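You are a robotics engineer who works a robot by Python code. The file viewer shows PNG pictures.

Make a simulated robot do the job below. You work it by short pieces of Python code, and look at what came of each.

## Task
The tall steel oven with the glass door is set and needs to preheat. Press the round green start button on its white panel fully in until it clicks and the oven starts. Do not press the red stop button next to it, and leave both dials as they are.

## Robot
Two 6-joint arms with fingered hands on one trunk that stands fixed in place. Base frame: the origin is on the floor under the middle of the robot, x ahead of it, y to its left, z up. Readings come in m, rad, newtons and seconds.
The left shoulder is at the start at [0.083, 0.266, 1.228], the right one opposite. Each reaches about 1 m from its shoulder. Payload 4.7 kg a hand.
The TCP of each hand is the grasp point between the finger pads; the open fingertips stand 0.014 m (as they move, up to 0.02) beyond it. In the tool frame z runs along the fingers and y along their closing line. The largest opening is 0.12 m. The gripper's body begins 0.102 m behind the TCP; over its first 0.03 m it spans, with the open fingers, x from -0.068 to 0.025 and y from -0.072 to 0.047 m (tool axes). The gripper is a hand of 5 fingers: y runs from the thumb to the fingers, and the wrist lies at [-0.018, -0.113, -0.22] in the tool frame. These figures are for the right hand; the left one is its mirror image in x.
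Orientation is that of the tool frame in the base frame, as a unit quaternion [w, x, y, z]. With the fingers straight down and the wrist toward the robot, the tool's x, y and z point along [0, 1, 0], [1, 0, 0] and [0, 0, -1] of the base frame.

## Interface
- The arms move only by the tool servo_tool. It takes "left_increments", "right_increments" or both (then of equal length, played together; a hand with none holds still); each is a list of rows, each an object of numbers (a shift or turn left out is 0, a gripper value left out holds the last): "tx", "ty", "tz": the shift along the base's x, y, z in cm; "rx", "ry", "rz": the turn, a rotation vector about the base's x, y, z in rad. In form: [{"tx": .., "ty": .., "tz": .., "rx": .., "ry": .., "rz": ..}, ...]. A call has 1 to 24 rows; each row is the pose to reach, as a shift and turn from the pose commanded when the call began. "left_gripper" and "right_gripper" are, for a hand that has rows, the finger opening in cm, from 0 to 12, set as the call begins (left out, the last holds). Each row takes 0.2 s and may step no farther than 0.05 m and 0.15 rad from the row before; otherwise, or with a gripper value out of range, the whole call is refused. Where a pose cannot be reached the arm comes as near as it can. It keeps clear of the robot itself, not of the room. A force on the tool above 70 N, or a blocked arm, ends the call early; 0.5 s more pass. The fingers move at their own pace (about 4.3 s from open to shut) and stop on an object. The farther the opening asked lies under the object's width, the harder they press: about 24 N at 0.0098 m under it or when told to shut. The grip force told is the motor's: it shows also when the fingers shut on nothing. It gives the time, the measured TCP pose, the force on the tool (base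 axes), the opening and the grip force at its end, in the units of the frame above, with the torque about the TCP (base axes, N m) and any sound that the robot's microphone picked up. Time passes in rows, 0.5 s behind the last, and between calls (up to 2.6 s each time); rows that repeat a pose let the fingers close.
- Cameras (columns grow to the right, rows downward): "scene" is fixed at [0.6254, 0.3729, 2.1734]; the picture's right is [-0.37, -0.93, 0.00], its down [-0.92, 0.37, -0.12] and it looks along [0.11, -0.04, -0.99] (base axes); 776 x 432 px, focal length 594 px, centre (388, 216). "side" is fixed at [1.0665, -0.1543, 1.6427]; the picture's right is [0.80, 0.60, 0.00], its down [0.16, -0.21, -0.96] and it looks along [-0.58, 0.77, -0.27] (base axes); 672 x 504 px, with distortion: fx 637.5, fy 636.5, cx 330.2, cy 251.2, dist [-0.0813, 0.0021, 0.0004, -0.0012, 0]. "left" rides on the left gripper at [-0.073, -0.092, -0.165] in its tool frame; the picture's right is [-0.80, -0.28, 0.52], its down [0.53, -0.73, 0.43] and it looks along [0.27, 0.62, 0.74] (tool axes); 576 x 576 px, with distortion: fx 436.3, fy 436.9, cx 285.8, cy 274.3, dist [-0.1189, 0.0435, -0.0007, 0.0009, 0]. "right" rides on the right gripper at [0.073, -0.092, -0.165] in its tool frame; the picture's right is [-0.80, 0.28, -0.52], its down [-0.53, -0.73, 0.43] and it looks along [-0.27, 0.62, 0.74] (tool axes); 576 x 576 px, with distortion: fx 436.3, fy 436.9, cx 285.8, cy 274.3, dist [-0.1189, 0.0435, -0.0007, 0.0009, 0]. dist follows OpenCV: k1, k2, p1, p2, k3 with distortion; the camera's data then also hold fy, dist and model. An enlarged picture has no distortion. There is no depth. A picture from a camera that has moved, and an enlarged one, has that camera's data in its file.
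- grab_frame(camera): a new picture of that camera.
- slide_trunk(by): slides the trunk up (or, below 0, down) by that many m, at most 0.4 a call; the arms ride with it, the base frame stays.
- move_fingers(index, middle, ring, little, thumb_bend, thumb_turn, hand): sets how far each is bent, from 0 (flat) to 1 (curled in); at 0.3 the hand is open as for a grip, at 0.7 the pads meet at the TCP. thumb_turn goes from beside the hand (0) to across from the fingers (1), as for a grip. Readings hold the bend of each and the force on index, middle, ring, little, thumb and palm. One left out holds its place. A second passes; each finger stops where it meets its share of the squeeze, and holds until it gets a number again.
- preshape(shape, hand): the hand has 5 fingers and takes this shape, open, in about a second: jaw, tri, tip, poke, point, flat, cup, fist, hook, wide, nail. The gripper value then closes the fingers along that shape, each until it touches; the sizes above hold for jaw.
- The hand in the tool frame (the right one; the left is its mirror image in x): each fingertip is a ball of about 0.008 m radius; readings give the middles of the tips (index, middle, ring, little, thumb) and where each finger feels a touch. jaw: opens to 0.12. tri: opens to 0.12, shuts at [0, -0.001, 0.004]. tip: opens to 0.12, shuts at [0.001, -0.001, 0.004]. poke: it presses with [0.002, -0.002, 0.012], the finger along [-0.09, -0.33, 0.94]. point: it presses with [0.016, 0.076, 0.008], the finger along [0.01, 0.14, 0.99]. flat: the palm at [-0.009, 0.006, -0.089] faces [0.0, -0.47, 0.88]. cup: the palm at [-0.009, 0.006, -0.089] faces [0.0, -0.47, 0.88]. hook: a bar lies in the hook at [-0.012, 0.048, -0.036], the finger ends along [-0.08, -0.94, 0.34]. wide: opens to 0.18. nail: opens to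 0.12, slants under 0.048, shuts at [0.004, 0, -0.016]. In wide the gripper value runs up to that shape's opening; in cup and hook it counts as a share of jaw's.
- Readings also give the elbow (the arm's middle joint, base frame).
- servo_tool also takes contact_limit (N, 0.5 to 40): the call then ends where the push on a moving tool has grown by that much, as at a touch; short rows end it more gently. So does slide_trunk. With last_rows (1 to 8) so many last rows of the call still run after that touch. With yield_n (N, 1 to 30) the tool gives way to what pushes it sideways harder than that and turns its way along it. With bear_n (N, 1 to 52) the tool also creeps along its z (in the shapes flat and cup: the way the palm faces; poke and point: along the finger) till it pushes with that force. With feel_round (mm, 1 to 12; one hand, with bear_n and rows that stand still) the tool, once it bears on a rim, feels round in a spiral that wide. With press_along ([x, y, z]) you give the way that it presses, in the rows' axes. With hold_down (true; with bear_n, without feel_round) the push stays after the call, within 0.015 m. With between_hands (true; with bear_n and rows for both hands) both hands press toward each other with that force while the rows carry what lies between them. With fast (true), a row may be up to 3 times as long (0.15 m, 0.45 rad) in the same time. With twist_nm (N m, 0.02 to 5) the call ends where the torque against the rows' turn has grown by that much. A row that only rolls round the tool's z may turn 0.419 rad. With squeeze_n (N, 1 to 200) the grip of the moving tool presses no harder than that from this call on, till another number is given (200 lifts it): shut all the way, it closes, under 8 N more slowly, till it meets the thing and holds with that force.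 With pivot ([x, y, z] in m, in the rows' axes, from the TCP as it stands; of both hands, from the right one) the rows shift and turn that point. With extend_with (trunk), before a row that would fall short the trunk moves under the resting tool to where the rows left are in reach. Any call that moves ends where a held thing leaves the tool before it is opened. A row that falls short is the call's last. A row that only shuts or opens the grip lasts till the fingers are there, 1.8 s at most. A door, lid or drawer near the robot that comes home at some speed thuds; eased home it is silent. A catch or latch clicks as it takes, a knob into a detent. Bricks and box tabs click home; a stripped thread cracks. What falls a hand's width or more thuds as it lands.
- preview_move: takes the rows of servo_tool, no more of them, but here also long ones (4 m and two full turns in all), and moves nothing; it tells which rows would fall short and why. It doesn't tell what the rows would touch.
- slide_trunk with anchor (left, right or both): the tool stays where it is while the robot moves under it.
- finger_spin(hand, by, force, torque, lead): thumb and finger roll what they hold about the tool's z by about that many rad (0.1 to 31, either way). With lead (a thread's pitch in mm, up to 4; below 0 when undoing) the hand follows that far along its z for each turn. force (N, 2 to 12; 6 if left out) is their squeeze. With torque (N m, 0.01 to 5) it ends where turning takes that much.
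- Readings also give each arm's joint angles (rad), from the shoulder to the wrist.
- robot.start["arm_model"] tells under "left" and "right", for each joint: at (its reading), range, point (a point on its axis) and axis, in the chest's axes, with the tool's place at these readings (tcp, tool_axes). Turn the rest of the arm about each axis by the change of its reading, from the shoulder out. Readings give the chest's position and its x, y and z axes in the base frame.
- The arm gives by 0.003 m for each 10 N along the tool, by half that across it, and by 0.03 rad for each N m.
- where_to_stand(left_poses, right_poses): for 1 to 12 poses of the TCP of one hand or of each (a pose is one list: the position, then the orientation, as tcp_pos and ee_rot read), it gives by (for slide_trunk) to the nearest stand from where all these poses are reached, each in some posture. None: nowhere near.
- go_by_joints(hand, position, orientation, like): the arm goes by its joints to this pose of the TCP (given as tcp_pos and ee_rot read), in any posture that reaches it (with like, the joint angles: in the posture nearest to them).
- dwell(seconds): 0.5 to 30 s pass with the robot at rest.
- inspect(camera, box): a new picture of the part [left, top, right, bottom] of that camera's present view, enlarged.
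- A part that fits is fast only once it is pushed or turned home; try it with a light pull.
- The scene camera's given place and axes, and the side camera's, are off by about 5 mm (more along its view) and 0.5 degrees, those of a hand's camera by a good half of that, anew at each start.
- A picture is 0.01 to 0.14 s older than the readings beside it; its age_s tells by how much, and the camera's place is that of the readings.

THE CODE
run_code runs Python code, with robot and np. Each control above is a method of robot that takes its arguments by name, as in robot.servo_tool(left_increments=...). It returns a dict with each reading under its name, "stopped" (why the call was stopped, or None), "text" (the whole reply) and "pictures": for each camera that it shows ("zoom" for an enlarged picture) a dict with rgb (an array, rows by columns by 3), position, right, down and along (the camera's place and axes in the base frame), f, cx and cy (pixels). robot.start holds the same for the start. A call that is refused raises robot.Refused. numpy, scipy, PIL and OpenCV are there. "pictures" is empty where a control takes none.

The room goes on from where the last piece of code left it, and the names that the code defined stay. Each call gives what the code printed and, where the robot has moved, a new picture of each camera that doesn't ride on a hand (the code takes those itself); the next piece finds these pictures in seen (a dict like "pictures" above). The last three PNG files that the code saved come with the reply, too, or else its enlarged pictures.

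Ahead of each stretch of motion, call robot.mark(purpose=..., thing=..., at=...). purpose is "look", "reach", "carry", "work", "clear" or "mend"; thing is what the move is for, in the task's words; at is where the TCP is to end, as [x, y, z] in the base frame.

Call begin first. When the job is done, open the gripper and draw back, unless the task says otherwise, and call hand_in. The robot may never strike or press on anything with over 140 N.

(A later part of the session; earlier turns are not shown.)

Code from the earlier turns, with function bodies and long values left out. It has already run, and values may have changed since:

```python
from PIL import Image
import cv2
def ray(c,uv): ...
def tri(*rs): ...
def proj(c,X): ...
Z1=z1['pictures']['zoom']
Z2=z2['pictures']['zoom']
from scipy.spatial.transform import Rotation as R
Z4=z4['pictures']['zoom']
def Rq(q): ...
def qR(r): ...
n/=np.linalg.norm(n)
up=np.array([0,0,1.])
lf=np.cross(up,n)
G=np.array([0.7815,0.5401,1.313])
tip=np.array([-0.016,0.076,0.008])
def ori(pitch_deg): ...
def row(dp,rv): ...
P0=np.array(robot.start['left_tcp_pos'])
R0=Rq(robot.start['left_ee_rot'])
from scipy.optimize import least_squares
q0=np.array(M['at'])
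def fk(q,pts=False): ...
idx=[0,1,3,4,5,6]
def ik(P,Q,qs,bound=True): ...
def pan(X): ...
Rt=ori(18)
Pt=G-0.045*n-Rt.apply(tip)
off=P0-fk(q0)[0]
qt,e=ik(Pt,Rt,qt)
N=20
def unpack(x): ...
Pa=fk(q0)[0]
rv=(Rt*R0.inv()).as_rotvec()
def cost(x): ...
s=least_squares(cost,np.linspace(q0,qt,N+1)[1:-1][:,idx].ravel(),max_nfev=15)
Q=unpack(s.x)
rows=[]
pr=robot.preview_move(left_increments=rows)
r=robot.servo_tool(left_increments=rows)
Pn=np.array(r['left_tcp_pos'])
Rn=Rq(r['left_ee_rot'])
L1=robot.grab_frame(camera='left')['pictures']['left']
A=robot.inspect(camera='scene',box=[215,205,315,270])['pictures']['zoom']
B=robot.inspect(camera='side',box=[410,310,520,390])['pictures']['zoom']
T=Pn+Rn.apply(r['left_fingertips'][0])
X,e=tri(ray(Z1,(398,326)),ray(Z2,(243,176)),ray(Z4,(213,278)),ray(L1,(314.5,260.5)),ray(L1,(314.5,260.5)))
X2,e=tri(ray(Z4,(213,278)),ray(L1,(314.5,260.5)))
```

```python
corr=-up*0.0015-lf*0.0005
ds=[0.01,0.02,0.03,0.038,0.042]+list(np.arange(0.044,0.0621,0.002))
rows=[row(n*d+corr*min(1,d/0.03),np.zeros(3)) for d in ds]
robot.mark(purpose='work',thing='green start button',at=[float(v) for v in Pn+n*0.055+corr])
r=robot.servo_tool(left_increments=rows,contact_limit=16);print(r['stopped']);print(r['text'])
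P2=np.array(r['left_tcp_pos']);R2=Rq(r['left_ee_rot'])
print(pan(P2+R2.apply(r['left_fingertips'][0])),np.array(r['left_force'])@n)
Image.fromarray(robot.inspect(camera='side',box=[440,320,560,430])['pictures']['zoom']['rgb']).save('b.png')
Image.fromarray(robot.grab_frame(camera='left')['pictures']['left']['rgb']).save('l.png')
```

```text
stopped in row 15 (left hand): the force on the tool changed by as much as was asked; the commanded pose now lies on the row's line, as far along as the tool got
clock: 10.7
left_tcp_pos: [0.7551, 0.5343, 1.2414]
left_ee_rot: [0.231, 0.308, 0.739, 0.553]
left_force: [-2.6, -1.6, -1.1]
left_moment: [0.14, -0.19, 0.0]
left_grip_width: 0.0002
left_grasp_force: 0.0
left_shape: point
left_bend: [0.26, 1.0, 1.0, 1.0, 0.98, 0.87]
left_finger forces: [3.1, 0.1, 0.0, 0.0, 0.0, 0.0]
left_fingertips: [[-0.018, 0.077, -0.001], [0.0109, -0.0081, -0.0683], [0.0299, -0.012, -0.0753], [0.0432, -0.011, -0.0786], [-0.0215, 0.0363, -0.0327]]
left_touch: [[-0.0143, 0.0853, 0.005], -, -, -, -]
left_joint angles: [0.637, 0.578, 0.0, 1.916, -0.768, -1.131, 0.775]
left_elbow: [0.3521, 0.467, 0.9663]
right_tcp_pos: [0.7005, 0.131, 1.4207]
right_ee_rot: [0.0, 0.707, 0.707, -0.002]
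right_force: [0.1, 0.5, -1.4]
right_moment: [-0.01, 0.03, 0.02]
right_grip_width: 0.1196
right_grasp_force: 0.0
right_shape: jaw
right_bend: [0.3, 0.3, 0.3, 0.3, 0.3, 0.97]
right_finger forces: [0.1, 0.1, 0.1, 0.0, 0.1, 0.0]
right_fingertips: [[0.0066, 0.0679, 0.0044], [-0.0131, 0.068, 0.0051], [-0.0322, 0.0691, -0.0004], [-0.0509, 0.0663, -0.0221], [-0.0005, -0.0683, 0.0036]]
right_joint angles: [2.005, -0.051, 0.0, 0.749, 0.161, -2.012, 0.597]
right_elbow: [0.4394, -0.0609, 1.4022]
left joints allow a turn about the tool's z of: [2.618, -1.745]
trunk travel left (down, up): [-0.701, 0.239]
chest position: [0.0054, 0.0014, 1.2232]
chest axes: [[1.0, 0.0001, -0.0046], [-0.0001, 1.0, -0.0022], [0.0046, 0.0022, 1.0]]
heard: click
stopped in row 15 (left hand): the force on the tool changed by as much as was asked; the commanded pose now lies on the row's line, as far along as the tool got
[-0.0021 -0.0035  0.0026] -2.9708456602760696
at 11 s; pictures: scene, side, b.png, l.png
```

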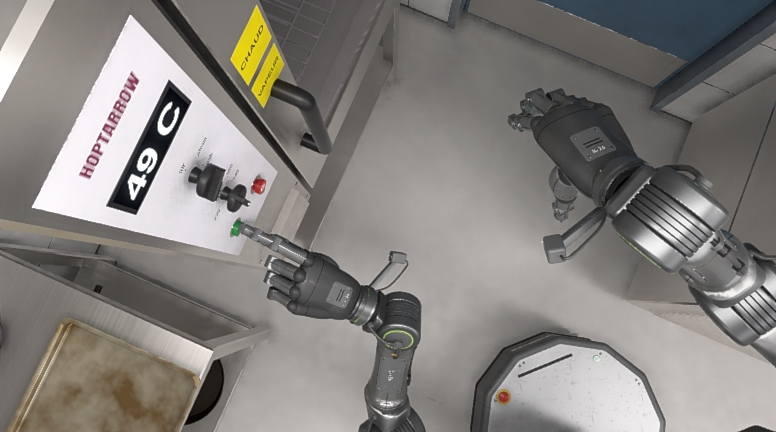

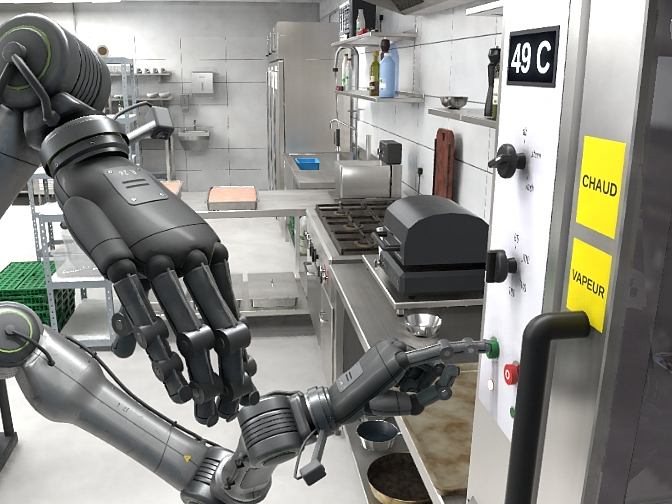

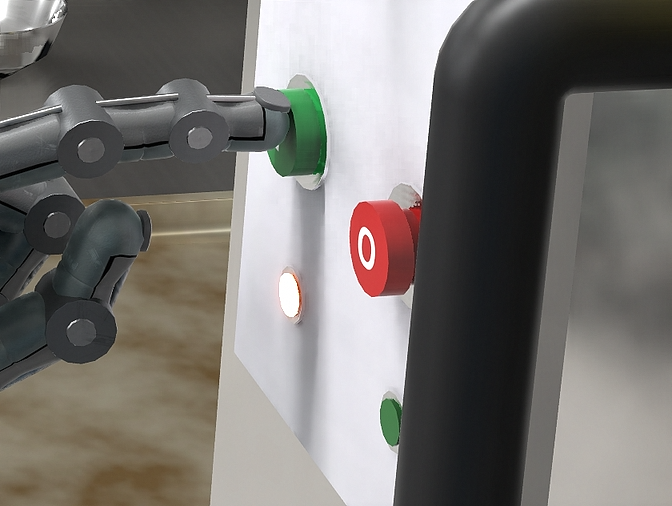

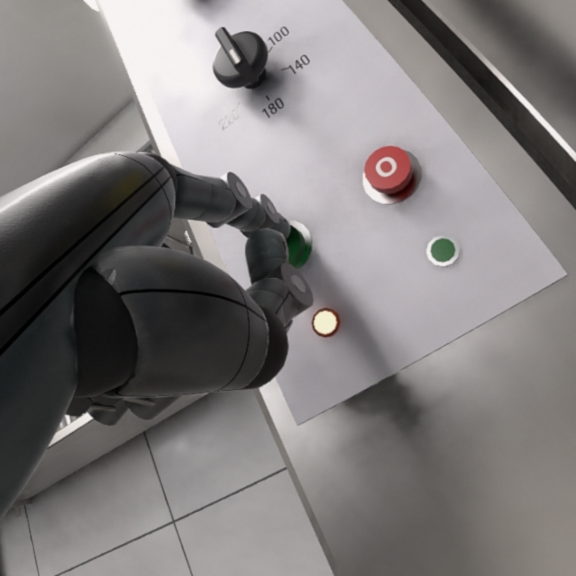

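```python
rows=[row(-n*d,np.zeros(3)) for d in (0.01,0.03,0.055,0.085,0.115,0.138,0.15)]
pr=robot.preview_move(left_increments=rows);print(pr['text'])
assert 'every row is in reach' in pr['text']
robot.mark(purpose='clear',thing='green start button',at=[float(v) for v in P2-n*0.15])
r=robot.servo_tool(left_increments=rows);print(r['text'])
Image.fromarray(robot.inspect(camera='side',box=[440,100,640,320])['pictures']['zoom']['rgb']).save('dials1.png')
Image.fromarray(robot.grab_frame(camera='left')['pictures']['left']['rgb']).save('l.png')
```

```text
every row is in reach
left fingertips at the last pose, as now bent (base frame): [[0.676, 0.433, 1.316], [0.591, 0.389, 1.256], [0.573, 0.398, 1.254], [0.561, 0.405, 1.256], [0.648, 0.401, 1.287]]
clock: 13.4
left_tcp_pos: [0.6484, 0.4288, 1.2426]
left_ee_rot: [0.226, 0.309, 0.748, 0.542]
left_force: [0.0, -0.4, 0.6]
left_moment: [-0.01, 0.01, 0.01]
left_grip_width: 0.0002
left_grasp_force: 0.2
left_shape: point
left_bend: [0.28, 1.0, 1.0, 1.0, 0.98, 0.87]
left_finger forces: [0.0, 0.0, 0.0, 0.0, 0.1, 0.1]
left_fingertips: [[-0.0167, 0.074, -0.0006], [0.0109, -0.0081, -0.0683], [0.0299, -0.012, -0.0753], [0.0432, -0.011, -0.0786], [-0.0215, 0.0363, -0.0327]]
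left_joint angles: [0.609, 0.276, 0.0, 2.309, -0.881, -1.295, 0.375]
left_elbow: [0.3533, 0.3529, 0.9075]
right_tcp_pos: [0.6996, 0.1304, 1.4205]
right_ee_rot: [0.0, 0.707, 0.707, -0.001]
right_force: [0.1, 0.6, 0.1]
right_moment: [-0.02, 0.01, -0.02]
right_grip_width: 0.1196
right_grasp_force: 0.1
right_shape: jaw
right_bend: [0.3, 0.3, 0.3, 0.3, 0.3, 0.97]
right_finger forces: [0.0, 0.0, 0.1, 0.1, 0.0, 0.0]
right_fingertips: [[0.0066, 0.0679, 0.0044], [-0.0131, 0.068, 0.0051], [-0.0322, 0.0691, -0.0004], [-0.0509, 0.0663, -0.0221], [-0.0005, -0.0683, 0.0036]]
right_joint angles: [2.005, -0.051, 0.0, 0.75, 0.159, -2.014, 0.597]
right_elbow: [0.4423, -0.0583, 1.4024]
left joints allow a turn about the tool's z of: [2.094, -1.571]
trunk travel left (down, up): [-0.701, 0.239]
chest position: [0.0056, 0.0018, 1.2235]
chest axes: [[1.0, 0.0, -0.0046], [0.0, 1.0, -0.0016], [0.0046, 0.0016, 1.0]]
at 13 s; pictures: scene, side, dials1.png, l.png
```

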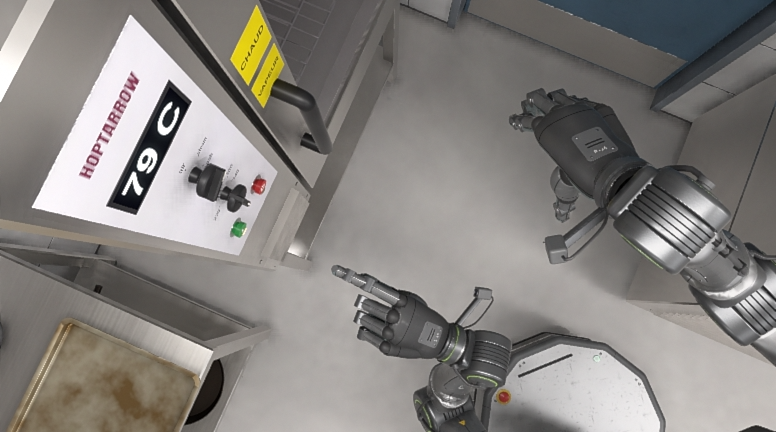

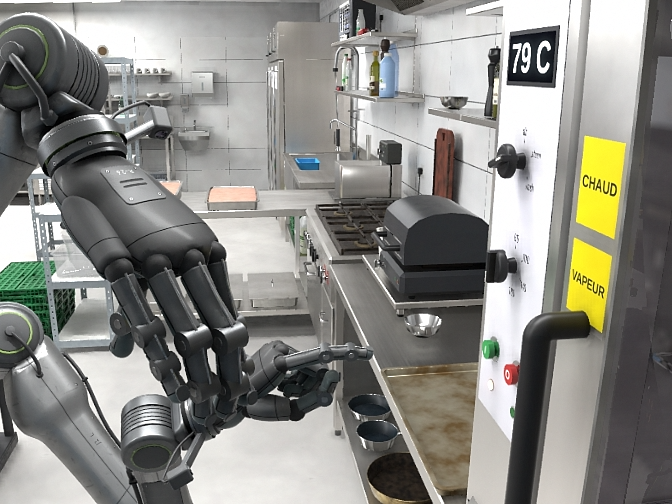

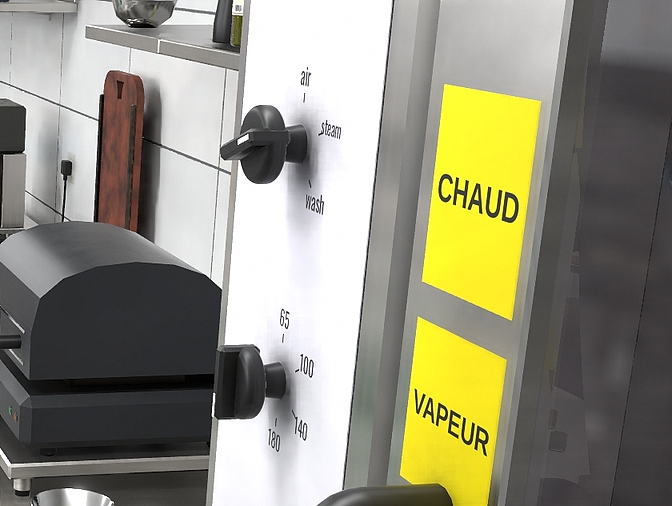

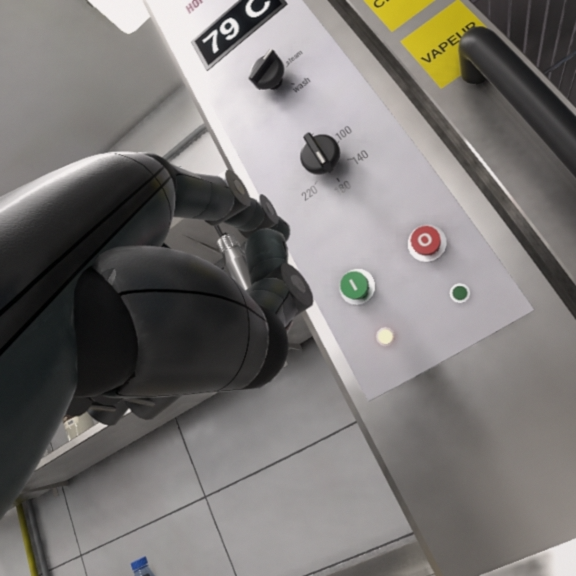

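```python
robot.mark(purpose='clear',thing='green start button',at=[float(v) for v in r['left_tcp_pos']])
r=robot.preshape(shape='jaw',hand='left');print(r['stopped'],r['left_grip_width'],r['left_bend'],r['left_force'],r['left_finger forces'])
```

```text
None 0.1105 [0.3, 0.38, 0.35, 0.43, 0.32, 0.97] [0.1, 0.1, 0.8] [0.1, 0.1, 0.0, 0.0, 0.0, 0.0]
at 14 s; pictures: scene, side
```

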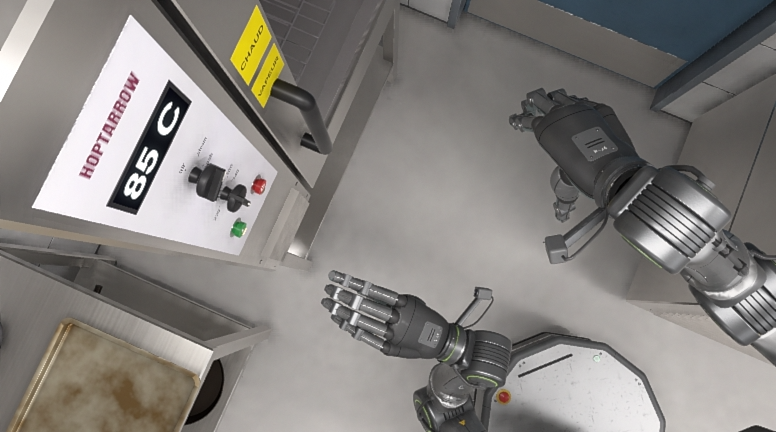

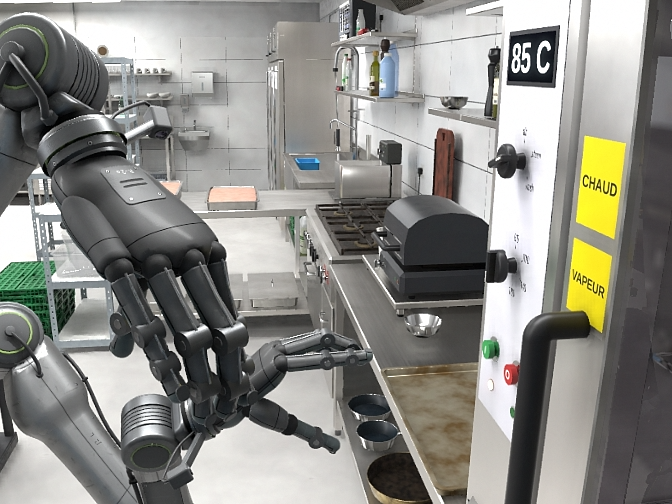

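Request:
hand_in()

```text
Handed in.
```

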